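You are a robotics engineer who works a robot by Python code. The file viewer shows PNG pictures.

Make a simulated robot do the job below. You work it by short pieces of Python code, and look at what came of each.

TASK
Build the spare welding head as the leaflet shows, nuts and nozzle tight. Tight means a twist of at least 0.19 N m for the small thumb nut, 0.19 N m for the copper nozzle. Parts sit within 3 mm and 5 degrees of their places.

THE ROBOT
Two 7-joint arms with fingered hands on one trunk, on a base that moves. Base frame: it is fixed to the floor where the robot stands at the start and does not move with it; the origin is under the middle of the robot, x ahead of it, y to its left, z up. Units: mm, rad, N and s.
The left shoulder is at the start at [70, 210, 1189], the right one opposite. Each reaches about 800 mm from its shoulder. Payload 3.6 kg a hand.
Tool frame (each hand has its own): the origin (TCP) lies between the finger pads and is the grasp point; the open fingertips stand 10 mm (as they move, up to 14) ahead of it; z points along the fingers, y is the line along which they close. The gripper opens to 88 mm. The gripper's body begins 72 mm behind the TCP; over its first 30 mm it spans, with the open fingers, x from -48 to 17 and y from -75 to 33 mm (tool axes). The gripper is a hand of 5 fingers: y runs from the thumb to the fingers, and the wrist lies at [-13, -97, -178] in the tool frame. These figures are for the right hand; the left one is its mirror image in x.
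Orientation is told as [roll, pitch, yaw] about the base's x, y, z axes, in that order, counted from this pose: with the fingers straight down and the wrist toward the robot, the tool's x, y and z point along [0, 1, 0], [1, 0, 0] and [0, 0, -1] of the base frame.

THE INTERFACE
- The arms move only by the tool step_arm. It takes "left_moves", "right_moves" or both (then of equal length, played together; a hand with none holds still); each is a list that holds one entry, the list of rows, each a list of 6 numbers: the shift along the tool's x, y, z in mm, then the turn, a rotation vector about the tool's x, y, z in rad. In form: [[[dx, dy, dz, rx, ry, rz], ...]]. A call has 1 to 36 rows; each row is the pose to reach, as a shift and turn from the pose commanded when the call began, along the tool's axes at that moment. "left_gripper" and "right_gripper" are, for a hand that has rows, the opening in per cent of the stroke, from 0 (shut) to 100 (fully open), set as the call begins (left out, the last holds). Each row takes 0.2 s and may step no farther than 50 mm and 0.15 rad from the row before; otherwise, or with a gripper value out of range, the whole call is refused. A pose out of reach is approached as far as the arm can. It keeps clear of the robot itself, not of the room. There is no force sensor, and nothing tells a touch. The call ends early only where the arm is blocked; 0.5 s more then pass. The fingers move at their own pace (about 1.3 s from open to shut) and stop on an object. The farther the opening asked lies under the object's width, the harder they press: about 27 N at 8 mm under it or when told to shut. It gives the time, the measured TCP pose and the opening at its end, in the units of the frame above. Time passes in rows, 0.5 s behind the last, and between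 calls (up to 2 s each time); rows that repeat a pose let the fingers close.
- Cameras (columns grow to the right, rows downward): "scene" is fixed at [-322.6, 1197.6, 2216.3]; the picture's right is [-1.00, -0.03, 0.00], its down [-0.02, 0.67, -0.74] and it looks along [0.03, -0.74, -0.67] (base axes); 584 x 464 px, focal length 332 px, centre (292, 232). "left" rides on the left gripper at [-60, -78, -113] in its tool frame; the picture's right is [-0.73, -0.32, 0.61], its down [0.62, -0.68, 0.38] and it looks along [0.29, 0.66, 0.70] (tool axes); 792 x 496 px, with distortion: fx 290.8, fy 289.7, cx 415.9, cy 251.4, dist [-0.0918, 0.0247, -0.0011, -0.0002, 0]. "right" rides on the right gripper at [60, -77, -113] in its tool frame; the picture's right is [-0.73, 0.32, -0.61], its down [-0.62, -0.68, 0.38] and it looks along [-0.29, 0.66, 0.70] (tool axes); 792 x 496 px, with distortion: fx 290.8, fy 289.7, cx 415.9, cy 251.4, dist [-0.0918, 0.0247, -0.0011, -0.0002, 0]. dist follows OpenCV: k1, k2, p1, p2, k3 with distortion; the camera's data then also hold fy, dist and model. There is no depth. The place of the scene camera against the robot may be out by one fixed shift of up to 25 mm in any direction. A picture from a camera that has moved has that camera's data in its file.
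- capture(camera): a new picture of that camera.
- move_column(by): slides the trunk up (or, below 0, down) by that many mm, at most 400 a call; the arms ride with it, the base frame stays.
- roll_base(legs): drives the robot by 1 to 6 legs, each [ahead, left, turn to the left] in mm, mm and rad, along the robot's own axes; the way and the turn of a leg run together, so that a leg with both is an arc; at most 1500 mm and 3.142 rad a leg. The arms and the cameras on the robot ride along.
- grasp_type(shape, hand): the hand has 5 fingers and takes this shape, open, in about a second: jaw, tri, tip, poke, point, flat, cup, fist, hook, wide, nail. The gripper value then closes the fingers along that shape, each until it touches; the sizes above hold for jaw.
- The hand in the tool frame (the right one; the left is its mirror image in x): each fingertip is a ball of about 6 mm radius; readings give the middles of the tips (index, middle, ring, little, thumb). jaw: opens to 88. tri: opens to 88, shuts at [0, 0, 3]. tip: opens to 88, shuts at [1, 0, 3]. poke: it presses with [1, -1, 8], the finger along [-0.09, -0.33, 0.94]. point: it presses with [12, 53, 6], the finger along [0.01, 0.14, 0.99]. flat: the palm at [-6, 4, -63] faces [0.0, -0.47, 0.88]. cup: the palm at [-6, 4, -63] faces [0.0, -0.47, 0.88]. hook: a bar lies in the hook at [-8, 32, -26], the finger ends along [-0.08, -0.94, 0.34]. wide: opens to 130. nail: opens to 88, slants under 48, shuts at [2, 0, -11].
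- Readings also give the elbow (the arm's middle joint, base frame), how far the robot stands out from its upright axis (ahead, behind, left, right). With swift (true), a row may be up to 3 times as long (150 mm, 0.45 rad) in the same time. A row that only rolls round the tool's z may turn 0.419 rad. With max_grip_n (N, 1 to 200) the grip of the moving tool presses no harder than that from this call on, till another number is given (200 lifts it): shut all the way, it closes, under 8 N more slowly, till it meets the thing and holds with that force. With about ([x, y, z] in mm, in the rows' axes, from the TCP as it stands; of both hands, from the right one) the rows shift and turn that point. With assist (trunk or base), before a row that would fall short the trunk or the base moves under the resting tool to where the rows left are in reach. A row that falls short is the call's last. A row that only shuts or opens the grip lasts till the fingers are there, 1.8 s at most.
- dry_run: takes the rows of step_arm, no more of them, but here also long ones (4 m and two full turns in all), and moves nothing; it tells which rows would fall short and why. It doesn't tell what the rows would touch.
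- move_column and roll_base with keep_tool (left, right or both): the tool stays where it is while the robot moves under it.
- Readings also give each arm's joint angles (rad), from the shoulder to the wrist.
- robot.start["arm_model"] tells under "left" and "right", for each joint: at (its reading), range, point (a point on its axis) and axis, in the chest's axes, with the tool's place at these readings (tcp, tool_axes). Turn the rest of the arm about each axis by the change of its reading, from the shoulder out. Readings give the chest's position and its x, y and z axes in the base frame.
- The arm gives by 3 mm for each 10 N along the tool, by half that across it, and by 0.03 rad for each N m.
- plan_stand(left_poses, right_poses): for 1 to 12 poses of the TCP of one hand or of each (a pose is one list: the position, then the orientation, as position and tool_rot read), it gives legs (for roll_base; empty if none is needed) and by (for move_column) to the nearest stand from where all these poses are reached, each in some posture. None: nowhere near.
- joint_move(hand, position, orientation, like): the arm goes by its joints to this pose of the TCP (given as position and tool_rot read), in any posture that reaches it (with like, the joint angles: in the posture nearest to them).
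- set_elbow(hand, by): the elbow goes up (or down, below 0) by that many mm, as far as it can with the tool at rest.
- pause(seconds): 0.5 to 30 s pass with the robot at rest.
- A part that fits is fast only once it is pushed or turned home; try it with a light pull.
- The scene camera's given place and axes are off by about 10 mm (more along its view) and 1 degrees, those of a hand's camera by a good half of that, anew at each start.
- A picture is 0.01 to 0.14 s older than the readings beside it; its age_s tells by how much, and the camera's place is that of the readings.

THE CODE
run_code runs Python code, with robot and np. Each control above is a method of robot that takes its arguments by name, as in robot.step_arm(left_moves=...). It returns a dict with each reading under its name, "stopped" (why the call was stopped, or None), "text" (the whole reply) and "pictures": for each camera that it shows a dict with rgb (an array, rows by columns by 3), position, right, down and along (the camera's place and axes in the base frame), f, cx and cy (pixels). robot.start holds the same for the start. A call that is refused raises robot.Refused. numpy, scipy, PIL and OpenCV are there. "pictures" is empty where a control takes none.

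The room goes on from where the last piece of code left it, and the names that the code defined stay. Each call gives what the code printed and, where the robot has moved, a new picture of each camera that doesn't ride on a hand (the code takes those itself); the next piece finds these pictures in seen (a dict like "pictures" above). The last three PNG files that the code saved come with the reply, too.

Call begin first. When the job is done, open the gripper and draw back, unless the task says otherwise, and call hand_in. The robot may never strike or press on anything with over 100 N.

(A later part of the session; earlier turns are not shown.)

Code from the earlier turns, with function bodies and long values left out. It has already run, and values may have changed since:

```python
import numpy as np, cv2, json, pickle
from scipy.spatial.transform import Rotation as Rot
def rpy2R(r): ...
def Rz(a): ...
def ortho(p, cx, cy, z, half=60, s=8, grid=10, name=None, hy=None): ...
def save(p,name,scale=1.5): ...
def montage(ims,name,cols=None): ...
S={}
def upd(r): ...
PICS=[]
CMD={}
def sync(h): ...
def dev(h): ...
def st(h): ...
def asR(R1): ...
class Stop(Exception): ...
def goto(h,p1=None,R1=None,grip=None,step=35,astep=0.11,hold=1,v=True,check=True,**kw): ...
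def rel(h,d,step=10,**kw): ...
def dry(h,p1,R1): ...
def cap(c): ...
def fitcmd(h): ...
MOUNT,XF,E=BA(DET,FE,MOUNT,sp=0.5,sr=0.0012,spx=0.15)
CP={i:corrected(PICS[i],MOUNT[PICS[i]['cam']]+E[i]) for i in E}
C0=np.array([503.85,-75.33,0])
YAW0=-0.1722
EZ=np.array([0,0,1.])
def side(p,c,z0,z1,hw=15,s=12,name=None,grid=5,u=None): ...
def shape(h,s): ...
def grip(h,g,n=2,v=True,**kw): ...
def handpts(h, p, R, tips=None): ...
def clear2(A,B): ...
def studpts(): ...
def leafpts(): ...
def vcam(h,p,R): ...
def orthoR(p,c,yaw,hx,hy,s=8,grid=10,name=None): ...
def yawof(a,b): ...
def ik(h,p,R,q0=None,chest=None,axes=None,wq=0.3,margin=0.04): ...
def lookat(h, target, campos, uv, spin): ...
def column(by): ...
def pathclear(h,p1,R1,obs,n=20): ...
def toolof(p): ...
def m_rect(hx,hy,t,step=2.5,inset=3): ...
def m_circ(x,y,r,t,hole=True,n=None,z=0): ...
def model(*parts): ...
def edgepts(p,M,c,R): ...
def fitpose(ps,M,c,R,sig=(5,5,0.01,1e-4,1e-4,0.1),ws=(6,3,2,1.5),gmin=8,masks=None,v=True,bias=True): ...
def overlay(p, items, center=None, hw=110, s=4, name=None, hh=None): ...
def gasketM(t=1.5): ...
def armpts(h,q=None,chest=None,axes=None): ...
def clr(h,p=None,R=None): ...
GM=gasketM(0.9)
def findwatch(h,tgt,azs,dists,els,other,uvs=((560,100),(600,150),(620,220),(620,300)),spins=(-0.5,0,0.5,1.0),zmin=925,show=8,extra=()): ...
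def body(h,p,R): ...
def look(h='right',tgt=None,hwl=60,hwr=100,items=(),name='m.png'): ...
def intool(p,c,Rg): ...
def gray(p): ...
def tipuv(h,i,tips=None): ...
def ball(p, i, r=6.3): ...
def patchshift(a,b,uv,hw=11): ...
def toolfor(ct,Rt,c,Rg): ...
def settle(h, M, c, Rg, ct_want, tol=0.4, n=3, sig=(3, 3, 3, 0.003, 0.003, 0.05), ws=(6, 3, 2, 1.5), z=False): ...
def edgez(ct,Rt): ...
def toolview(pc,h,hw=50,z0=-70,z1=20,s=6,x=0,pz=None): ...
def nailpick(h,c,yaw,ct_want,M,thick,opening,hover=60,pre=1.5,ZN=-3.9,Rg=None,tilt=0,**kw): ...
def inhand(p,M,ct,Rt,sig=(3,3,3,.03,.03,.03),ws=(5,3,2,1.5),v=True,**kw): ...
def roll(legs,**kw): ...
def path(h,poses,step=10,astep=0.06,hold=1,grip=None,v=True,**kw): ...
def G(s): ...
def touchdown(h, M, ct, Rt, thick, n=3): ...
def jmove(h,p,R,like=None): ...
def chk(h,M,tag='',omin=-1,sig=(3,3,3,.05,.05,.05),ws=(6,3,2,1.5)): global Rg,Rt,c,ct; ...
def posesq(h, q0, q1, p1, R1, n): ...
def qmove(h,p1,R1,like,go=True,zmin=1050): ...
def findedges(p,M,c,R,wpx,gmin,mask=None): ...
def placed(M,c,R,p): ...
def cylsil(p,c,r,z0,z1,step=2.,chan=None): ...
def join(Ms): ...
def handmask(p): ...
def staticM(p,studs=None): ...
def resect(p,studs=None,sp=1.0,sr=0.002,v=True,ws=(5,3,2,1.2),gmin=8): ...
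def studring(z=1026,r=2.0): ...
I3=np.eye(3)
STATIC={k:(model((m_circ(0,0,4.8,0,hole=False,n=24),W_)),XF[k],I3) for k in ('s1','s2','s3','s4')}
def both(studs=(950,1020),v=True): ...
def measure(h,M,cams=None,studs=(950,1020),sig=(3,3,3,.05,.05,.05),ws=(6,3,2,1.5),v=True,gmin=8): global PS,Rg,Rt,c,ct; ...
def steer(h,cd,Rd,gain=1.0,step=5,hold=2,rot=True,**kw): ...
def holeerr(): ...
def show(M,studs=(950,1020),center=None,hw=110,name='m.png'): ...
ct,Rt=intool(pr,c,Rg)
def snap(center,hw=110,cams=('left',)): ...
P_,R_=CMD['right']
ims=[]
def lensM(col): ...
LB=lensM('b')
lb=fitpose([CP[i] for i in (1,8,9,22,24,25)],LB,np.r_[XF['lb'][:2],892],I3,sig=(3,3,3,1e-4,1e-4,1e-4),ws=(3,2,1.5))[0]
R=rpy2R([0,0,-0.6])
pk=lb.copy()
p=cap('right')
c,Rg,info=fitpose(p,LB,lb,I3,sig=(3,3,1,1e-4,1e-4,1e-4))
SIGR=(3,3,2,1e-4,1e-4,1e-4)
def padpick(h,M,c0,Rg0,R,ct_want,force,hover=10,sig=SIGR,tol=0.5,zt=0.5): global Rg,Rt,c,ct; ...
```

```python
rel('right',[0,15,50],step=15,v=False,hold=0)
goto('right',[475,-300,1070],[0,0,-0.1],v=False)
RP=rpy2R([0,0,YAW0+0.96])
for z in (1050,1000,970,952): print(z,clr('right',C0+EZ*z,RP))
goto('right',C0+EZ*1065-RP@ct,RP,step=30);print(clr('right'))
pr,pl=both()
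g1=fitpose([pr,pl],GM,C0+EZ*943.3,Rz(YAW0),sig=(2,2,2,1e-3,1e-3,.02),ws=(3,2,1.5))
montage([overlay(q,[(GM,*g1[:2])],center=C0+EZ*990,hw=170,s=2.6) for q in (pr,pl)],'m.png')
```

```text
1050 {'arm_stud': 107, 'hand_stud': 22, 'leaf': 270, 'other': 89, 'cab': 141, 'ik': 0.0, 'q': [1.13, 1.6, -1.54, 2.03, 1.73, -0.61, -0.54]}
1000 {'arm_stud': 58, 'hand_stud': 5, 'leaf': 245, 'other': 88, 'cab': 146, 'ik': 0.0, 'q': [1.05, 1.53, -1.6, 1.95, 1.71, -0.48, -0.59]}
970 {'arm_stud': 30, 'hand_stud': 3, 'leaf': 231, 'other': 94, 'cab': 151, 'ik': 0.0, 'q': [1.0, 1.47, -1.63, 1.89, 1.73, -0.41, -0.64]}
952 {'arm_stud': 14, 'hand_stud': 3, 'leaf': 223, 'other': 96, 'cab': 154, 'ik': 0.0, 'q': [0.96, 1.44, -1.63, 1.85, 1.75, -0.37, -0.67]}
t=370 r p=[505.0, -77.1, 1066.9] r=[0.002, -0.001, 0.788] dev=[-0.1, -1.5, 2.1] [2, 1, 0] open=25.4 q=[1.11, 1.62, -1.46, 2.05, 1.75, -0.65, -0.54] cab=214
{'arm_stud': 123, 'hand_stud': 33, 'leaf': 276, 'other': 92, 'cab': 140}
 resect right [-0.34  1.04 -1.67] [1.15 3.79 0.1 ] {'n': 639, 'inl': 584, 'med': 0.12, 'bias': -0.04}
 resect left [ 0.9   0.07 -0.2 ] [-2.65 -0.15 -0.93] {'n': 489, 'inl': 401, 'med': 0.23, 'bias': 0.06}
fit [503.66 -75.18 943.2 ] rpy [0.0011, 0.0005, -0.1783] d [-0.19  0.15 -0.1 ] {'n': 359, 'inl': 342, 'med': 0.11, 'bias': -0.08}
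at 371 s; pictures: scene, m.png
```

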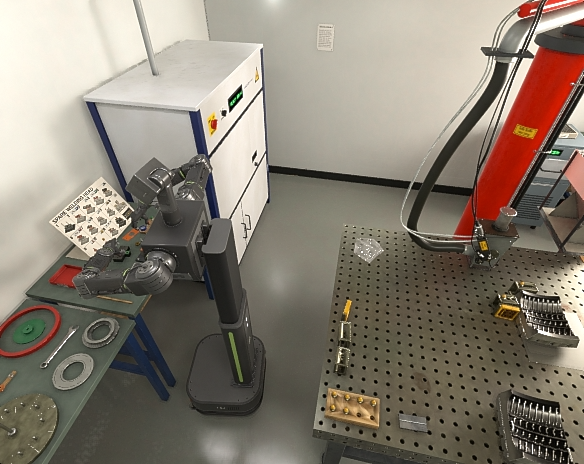

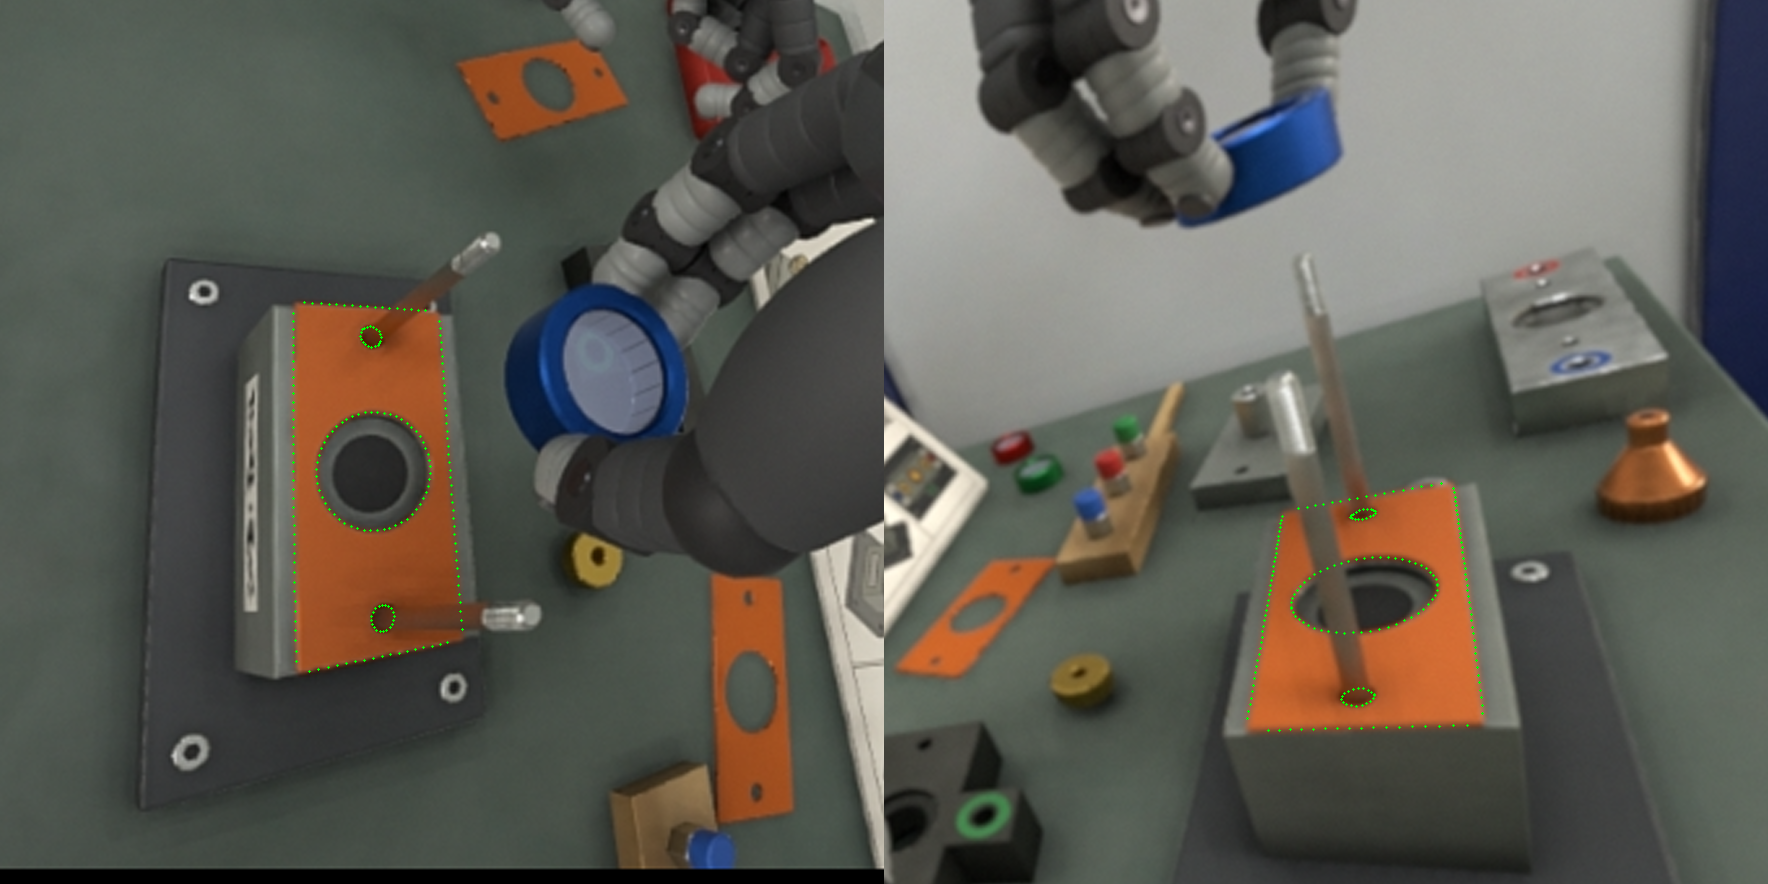

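```python
STATIC['g1']=(GM,g1[0],g1[1]); STATIC.pop('bore')
def measureR(h,M,cams=None,studs=(990,1020),sig=(3,3,3,.02,.02,1e-4),ws=(5,3,2,1.5),tgt=None,gmin=6):
    global ct,Rt,c,Rg,PS
    cams=cams or [h,'left' if h=='right' else 'right']
    PS=[resect(cap(k),studs,v=False) for k in cams]
    t,R=toolof(PS[0]); c,Rg,info=fitpose(PS,M,t+R@ct,R@Rt,sig=sig,ws=ws,v=False,gmin=gmin); ct,Rt=intool(PS[0],c,Rg)
    tgt=C0 if tgt is None else tgt
    print(f"t={S['t']} o={S[h+'_opening']} err",np.r_[(c-tgt)[:2],c[2]],'up',np.round(Rg[:2,2],3).tolist(),'ct',ct,'tool-cmd',t-CMD[h][0],info)
ims=[]
for z in (1020,990,970,958):
    goto('right',np.r_[CMD['right'][0][:2],z],step=8,v=False)
    measureR('right',LB); ims.append(overlay(PS[1],[(LB,c,Rg)],center=C0+EZ*995,hw=130,s=2.5))
    if z>960: rel('right',np.r_[(C0-c)[:2],0],v=False,hold=0)
ims.append(overlay(PS[0],[(LB,c,Rg)],center=c,hw=130,s=2.5))
montage(ims,'m.png',3)
```

```text
t=372.3 o=25.4 err [  -0.29   -0.45 1019.66] up [0.008, 0.008] ct [ 0.38 -0.21  0.21] tool-cmd [-1.09 -0.33 -0.13] {'n': 196, 'inl': 139, 'med': 0.17, 'bias': -0.03}
t=373.7 o=26.1 err [  0.12   0.27 990.99] up [0.016, -0.016] ct [ 0.58 -0.41  0.13] tool-cmd [-0.7  -0.05  1.12] {'n': 187, 'inl': 144, 'med': 0.13, 'bias': -0.04}
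t=375.4 o=26.1 err [  0.33  -0.2  970.39] up [0.018, -0.015] ct [ 0.56 -0.39  0.13] tool-cmd [-0.39 -0.25  0.52] {'n': 166, 'inl': 147, 'med': 0.09, 'bias': -0.07}
t=376.7 o=26.1 err [ -1.44   0.38 957.93] up [0.017, -0.015] ct [ 0.48 -0.27  0.31] tool-cmd [-1.97  0.11  0.23] {'n': 159, 'inl': 139, 'med': 0.09, 'bias': -0.09}
at 377 s; pictures: scene, m.png
```

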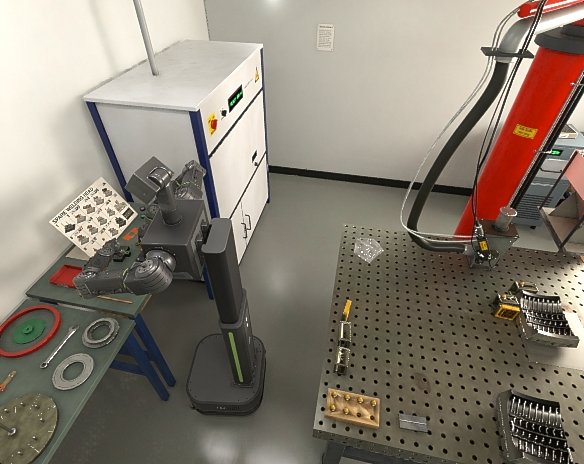

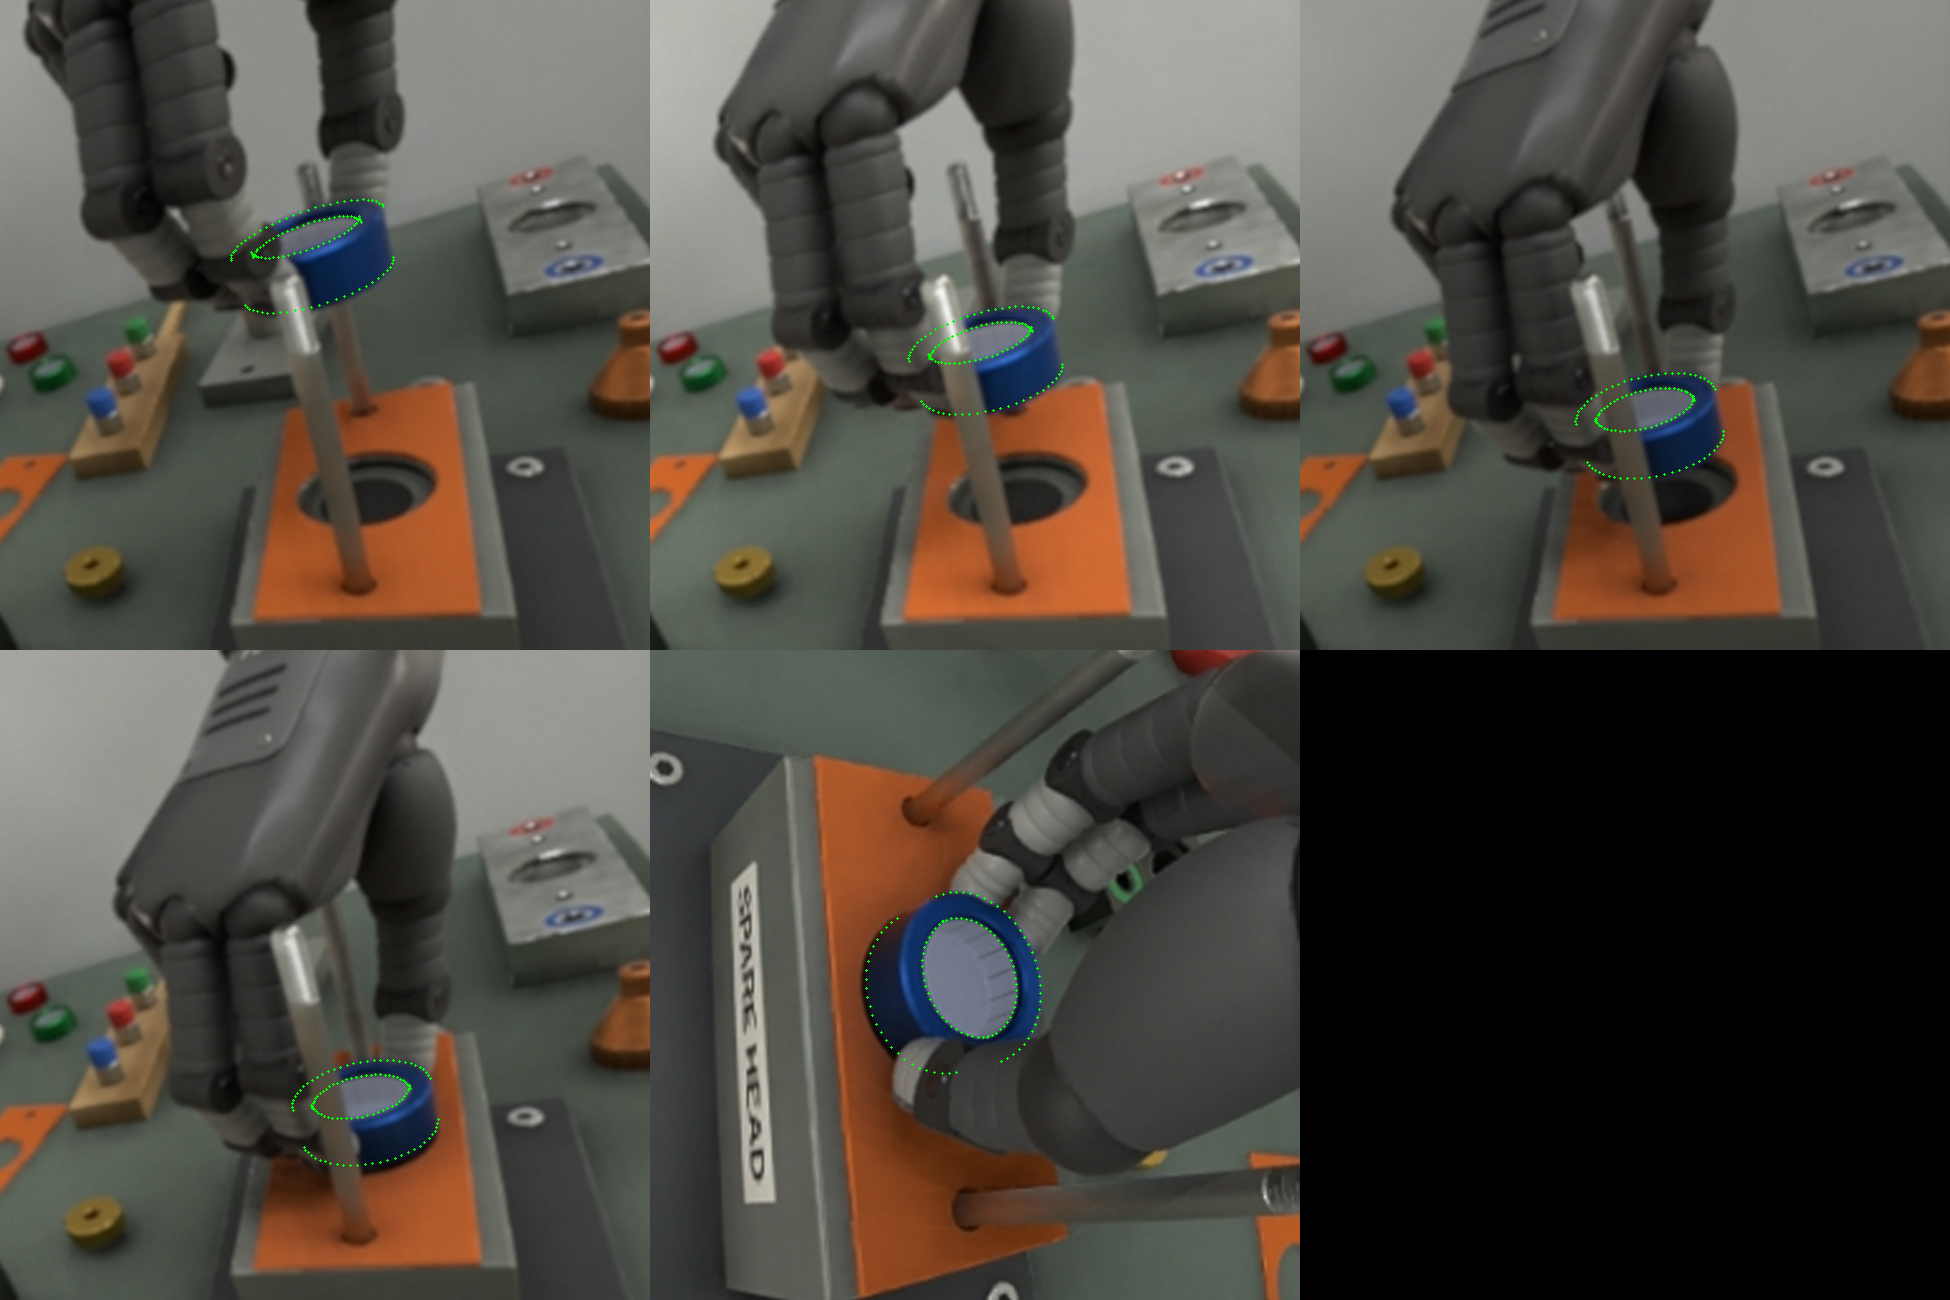

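```python
def level(Rg):
    ax=np.cross(Rg[:,2],EZ); return Rot.from_rotvec(ax).as_matrix()@Rg
for k in range(4):
    steer('right',C0+EZ*956.8,level(Rg),gain=0.85,rot=(k==0)); measureR('right',LB)
    if np.linalg.norm((c-C0)[:2])<0.35: break
rel('right',[0,0,953.2-c[2]],step=1.2,hold=2,v=False); measureR('right',LB)
show(LB,hw=70)
```

```text
t=377.3 o=26.1 err [  0.79   0.72 957.37] up [0.002, 0.001] ct [ 0.5  -0.3   0.25] tool-cmd [-0.93  0.78  0.54] {'n': 145, 'inl': 133, 'med': 0.1, 'bias': -0.11}
t=378.0 o=26.1 err [  0.97   0.14 956.26] up [0.001, 0.001] ct [ 0.49 -0.29  0.28] tool-cmd [-0.1   0.81 -0.05] {'n': 149, 'inl': 131, 'med': 0.1, 'bias': -0.11}
t=379.0 o=26.1 err [ -0.61  -0.03 957.17] up [0.001, 0.0] ct [ 0.49 -0.3   0.27] tool-cmd [-0.85  0.77  0.39] {'n': 151, 'inl': 136, 'med': 0.1, 'bias': -0.11}
t=379.7 o=26.1 err [ -0.49  -0.43 956.88] up [0.001, 0.0] ct [ 0.49 -0.3   0.27] tool-cmd [-1.25  0.34  0.41] {'n': 151, 'inl': 132, 'med': 0.1, 'bias': -0.11}
t=381.0 o=25.4 err [  0.38  -0.74 953.55] up [0.017, 0.011] ct [-0.09 -0.16 -0.11] tool-cmd [-0.88  0.34  0.37] {'n': 167, 'inl': 135, 'med': 0.13, 'bias': -0.09}
at 381 s; pictures: scene, m.png
```

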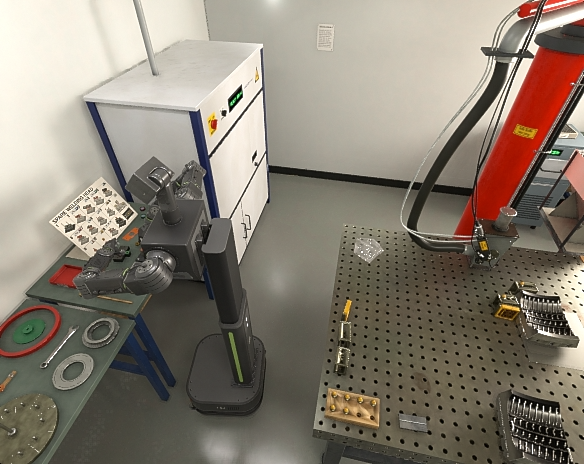

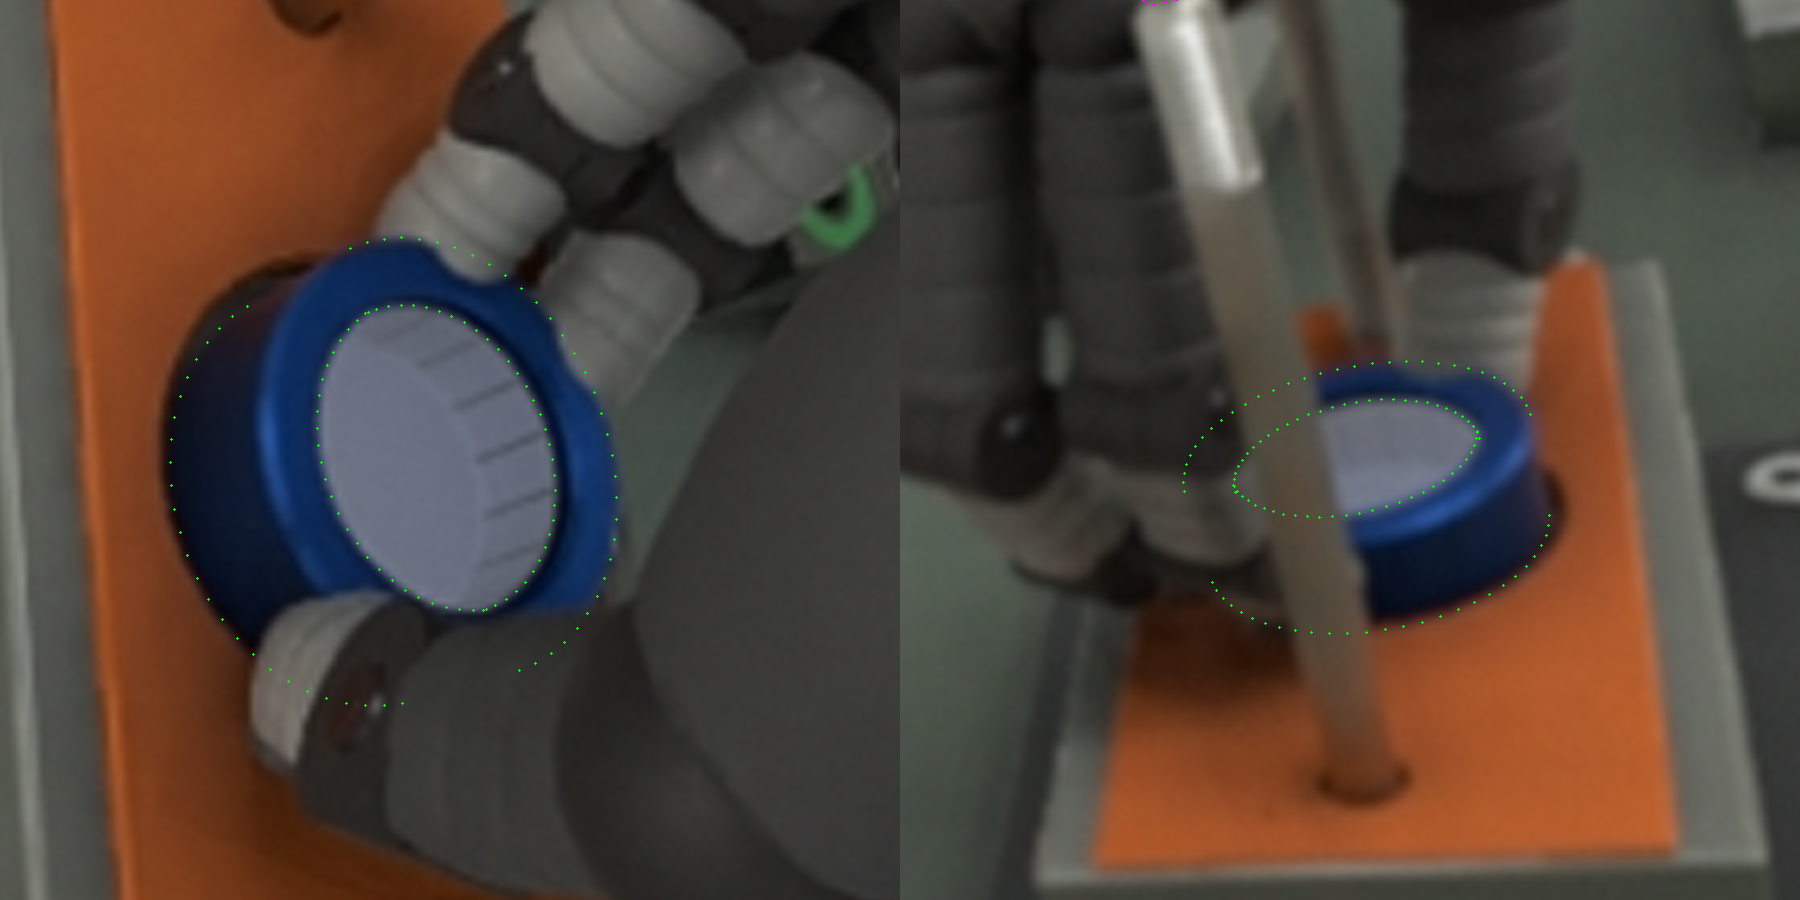

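```python
rel('right',[0,0.3,-1.2],step=1.2,hold=1,v=False); measureR('right',LB)
grip('right',38/0.88,n=4)
PS=[resect(cap(k),(990,1020),v=False) for k in ('right','left')]
c,Rg,info=fitpose(PS,LB,C0+EZ*950,I3,sig=(2,2,3,.08,.08,1e-4),ws=(8,5,3,2,1.5),gmin=6)
show(LB,hw=70)
```

```text
t=381.7 o=26.1 err [  0.37  -0.78 953.47] up [0.018, 0.013] ct [-0.07 -0.06 -0.07] tool-cmd [-0.94 -0.07  1.53] {'n': 169, 'inl': 135, 'med': 0.14, 'bias': -0.12}
open 31.5 [[6.8, 22.3, 2.5], [-8.3, 21.5, 3.5], [-20.3, -5.7, -51.0], [-29.5, -7.5, -56.3], [-0.2, -20.1, 2.0]] dev [-0.5 -0.9  2.7]
fit [504.25 -73.65 952.39] rpy [-0.1145, -0.0229, 0.0013] d [0.4  1.68 2.39] {'n': 177, 'inl': 155, 'med': 0.11, 'bias': -0.11}
at 384 s; pictures: scene, m.png
```

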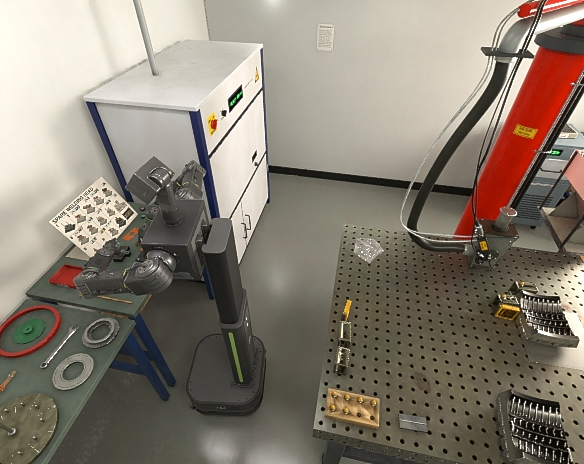

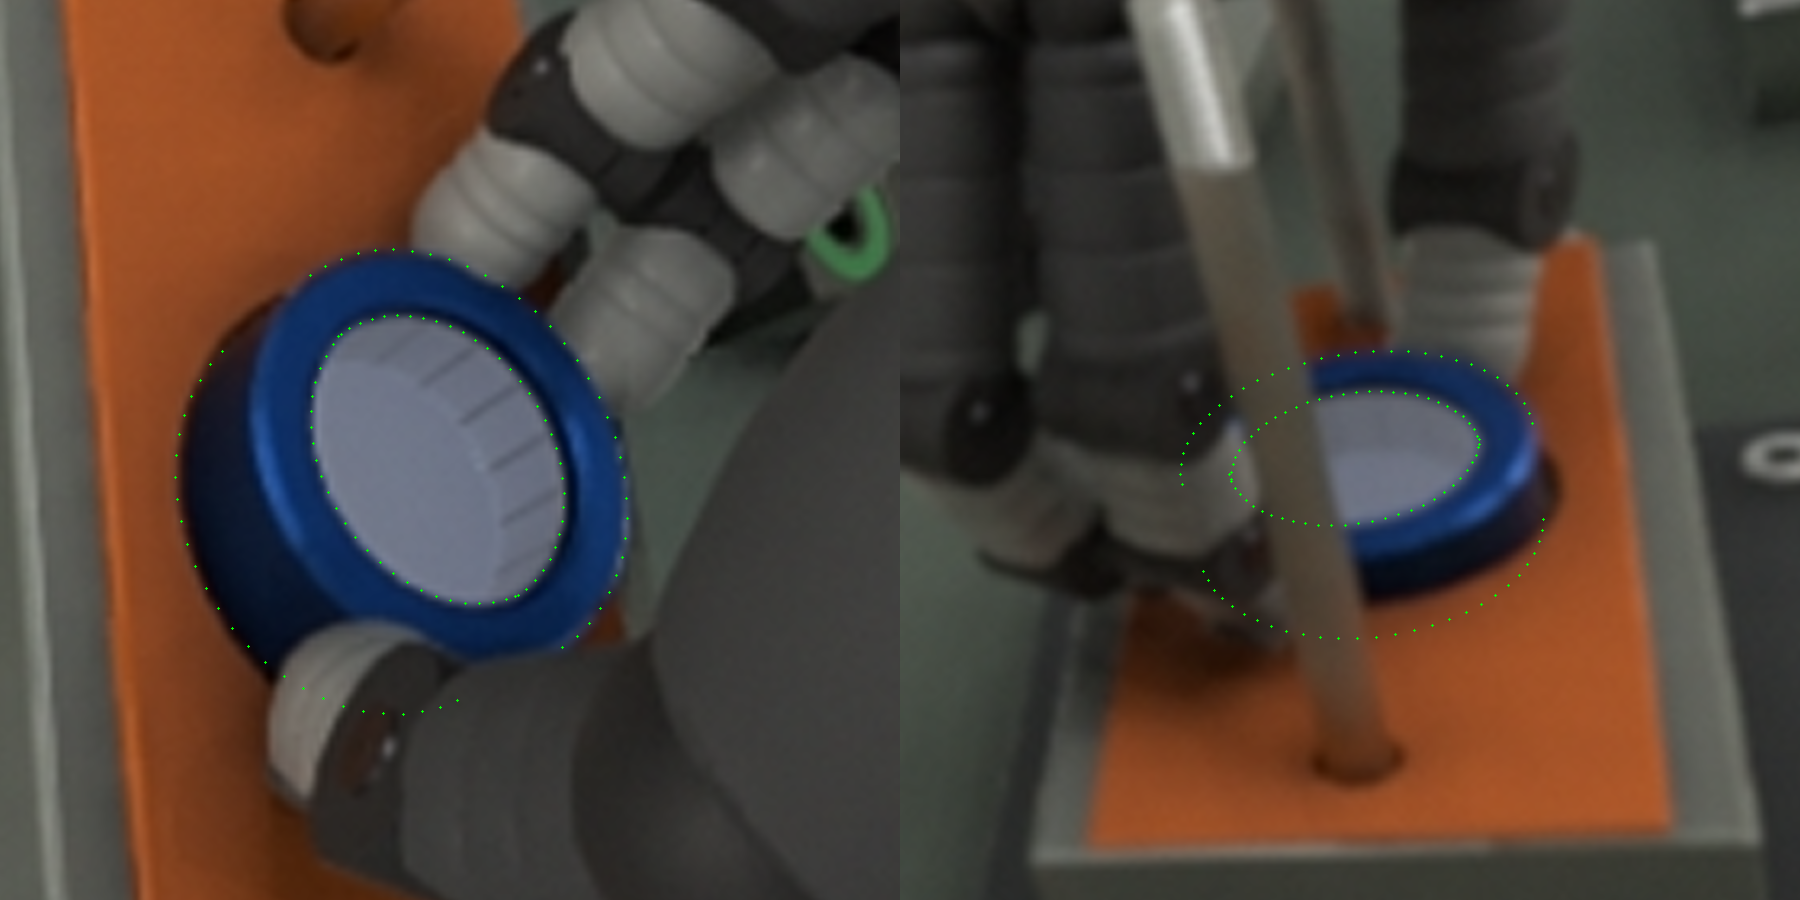

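```python
rel('right',[0,0,3],step=1.5,hold=3,v=False)
print(S['right_opening'])
PS=[resect(cap(k),(990,1020),v=False) for k in ('right','left')]
c,Rg,info=fitpose(PS,LB,C0+EZ*950,I3,sig=(2,2,3,.08,.08,1e-4),ws=(8,5,3,2,1.5),gmin=6)
show(LB,hw=70)
```

```text
32.6
fit [503.65 -75.06 952.5 ] rpy [-0.0652, 0.0016, -0.0001] d [-0.2   0.27  2.5 ] {'n': 179, 'inl': 144, 'med': 0.13, 'bias': -0.14}
at 385 s; pictures: scene, m.png
```

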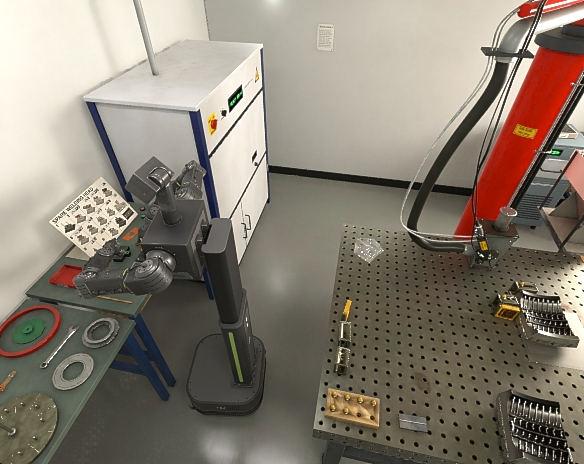

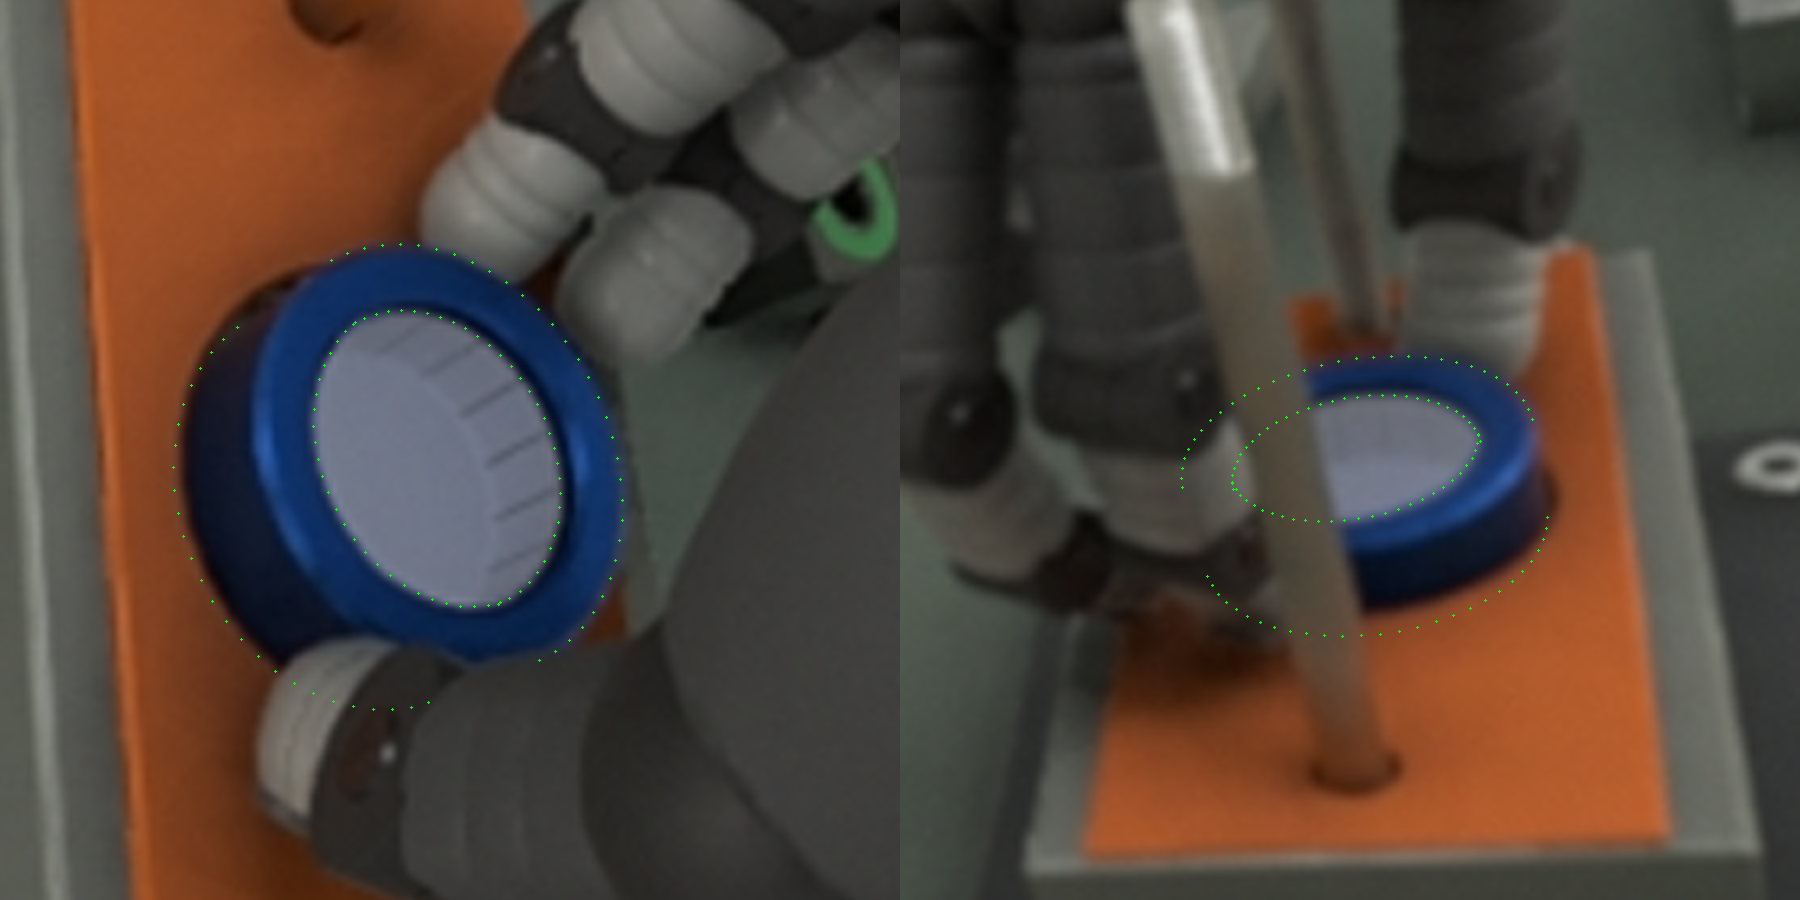

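```python
print(S['right_fingertips'],st('right'))
rel('right',[0,0,2],step=1.5,hold=4,v=False,grip=42/0.88)
print(S['right_fingertips'],st('right'))
PS=[resect(cap(k),(990,1020),v=False) for k in ('right','left')]
print(toolof(PS[0])[0],CMD['right'][0])
c,Rg,info=fitpose(PS,LB,C0+EZ*950,I3,sig=(2,2,3,.08,.08,1e-4),ws=(8,5,3,2,1.5),gmin=6)
show(LB,hw=90)
```

```text
[[7.1, 21.1, 4.2], [-7.8, 24.4, 2.9], [-21.4, -5.3, -47.2], [-30.4, -6.2, -52.9], [0.3, -22.9, 3.0]] t=385 r p=[504.6, -76.8, 954.8] r=[-0.018, -0.004, 0.787] dev=[-0.6, -0.9, -0.1] [3, -1, -1] open=32.6 q=[0.95, 1.45, -1.63, 1.86, 1.71, -0.35, -0.65] cab=226
[[6.9, 27.5, 4.3], [-8.1, 27.3, 2.1], [-20.5, -4.5, -46.7], [-30.2, -7.5, -52.3], [-0.4, -28.6, 2.6]] t=387 r p=[505.9, -77.0, 958.3] r=[-0.018, -0.004, 0.787] dev=[0.7, -1.1, 1.4] [3, -1, -1] open=40.5 q=[0.95, 1.45, -1.62, 1.86, 1.7, -0.36, -0.65] cab=226
[504.72 -76.25 957.04] [505.16 -75.94 956.87]
fit [503.98 -74.84 950.7 ] rpy [-0.0, 0.0062, -0.0] d [0.13 0.49 0.7 ] {'n': 176, 'inl': 156, 'med': 0.12, 'bias': -0.15}
at 387 s; pictures: scene, m.png
```

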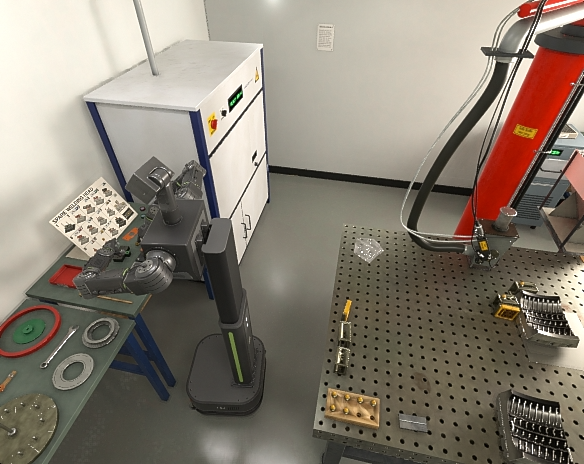

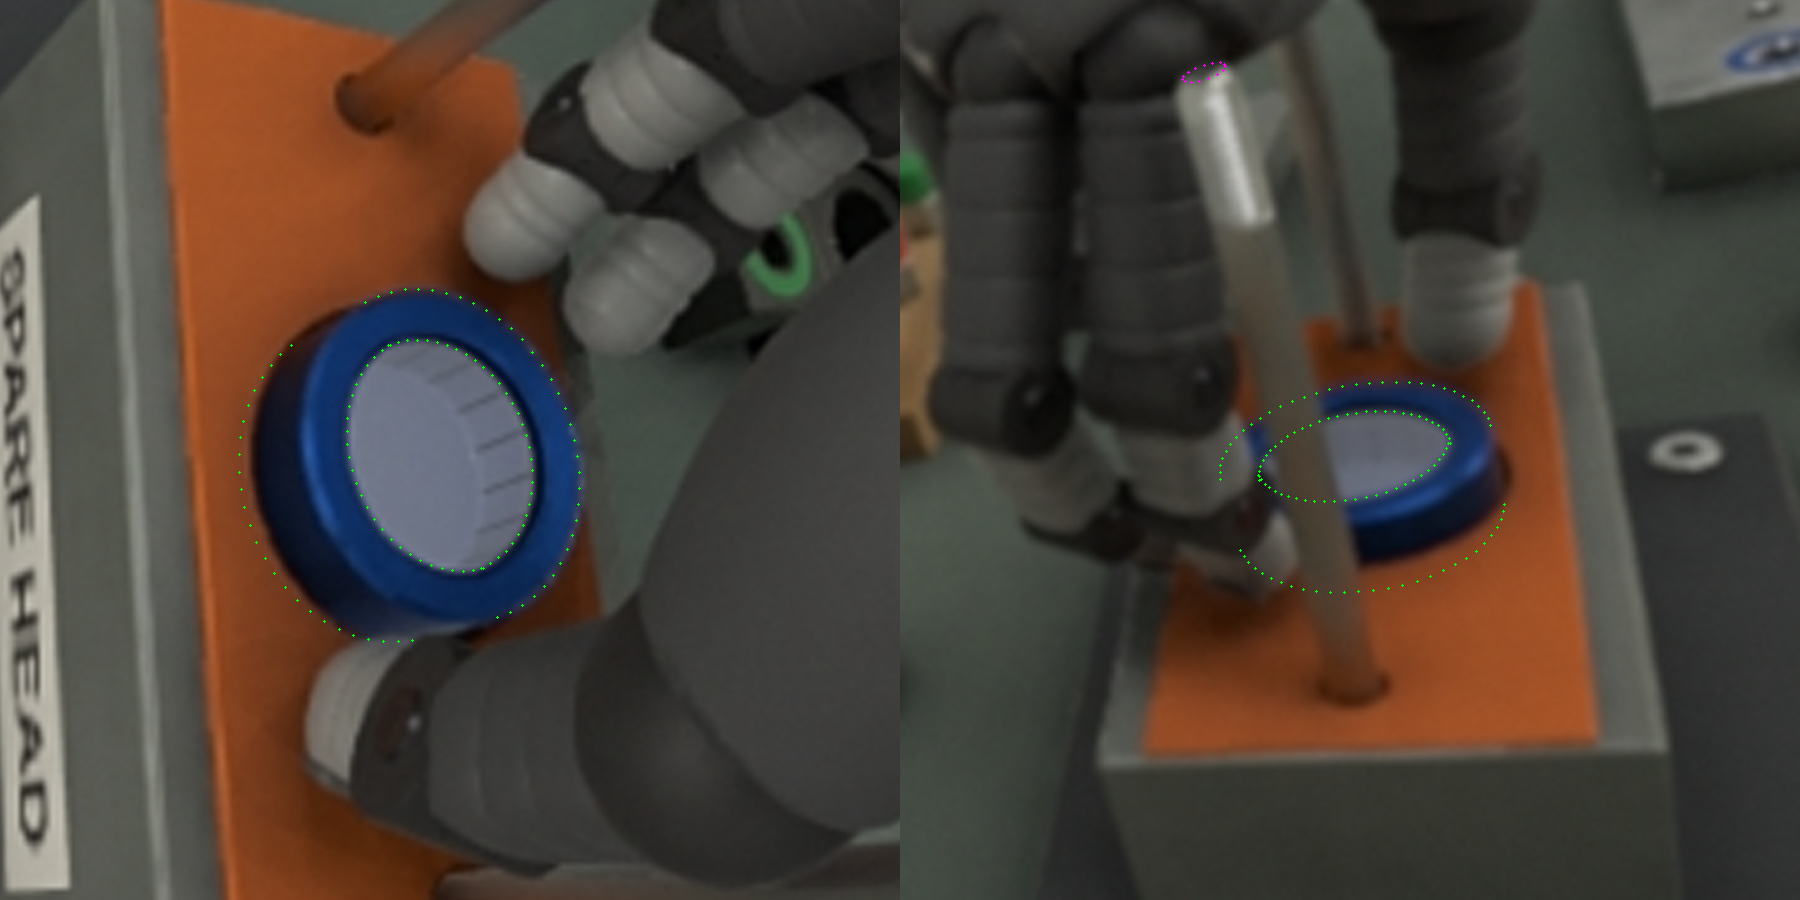

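```python
rel('right',[0,0,120],step=12);print(clr('right'))
pr,pl=both(studs=(960,1020))
c,Rg,info=fitpose([pr,pl],LB,C0+EZ*950.5,I3,sig=(2,2,3,.08,.08,1e-4),ws=(3,2,1.5),gmin=6)
cS=(XF['pblue']+XF['pred'])/2; yS=yawof(XF['pblue'],XF['pred']);print(cS,yS)
montage([orthoR(CP[i],cS,yS,32,88,s=9,grid=5) for i in (8,1,9)],'m.png',1)
cK=np.array([665,-45,903.5]);
montage([orthoR(CP[i],cK,0.0,55,60,s=7,grid=5) for i in (11,26,22,28)],'m2.png',2)
cT=(XF['tp1']+XF['tp2'])/2;yT=yawof(XF['tp1'],XF['tp2']);print(cT,yT)
montage([orthoR(CP[i],cT,yT,32,60,s=7,grid=5) for i in (7,8,3,22)],'m3.png',2)
```

```text
t=389 r p=[504.7, -75.3, 1076.9] r=[-0.02, -0.004, 0.787] dev=[-0.5, 0.6, 0.0] [2, -3, -1] open=40.5 q=[1.09, 1.64, -1.43, 2.08, 1.72, -0.65, -0.51] cab=211
{'arm_stud': 135, 'hand_stud': 41, 'leaf': 282, 'other': 92, 'cab': 141}
 resect right [ 0.44  1.71 -0.33] [1.68 3.36 1.68] {'n': 792, 'inl': 686, 'med': 0.14, 'bias': -0.03}
 resect left [ 0.61  0.17 -0.19] [-1.9   0.15 -0.25] {'n': 574, 'inl': 479, 'med': 0.2, 'bias': 0.02}
fit [504.01 -75.   950.47] rpy [-0.0069, 0.0181, -0.0001] d [ 0.16  0.33 -0.03] {'n': 199, 'inl': 182, 'med': 0.16, 'bias': 0.06}
[ 382.03 -330.12  902.87] -0.1898963240421267
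[ 520.5  -312.26  894.34] -0.3161122215469701
at 389 s; pictures: scene, m.png, m2.png, m3.png
```

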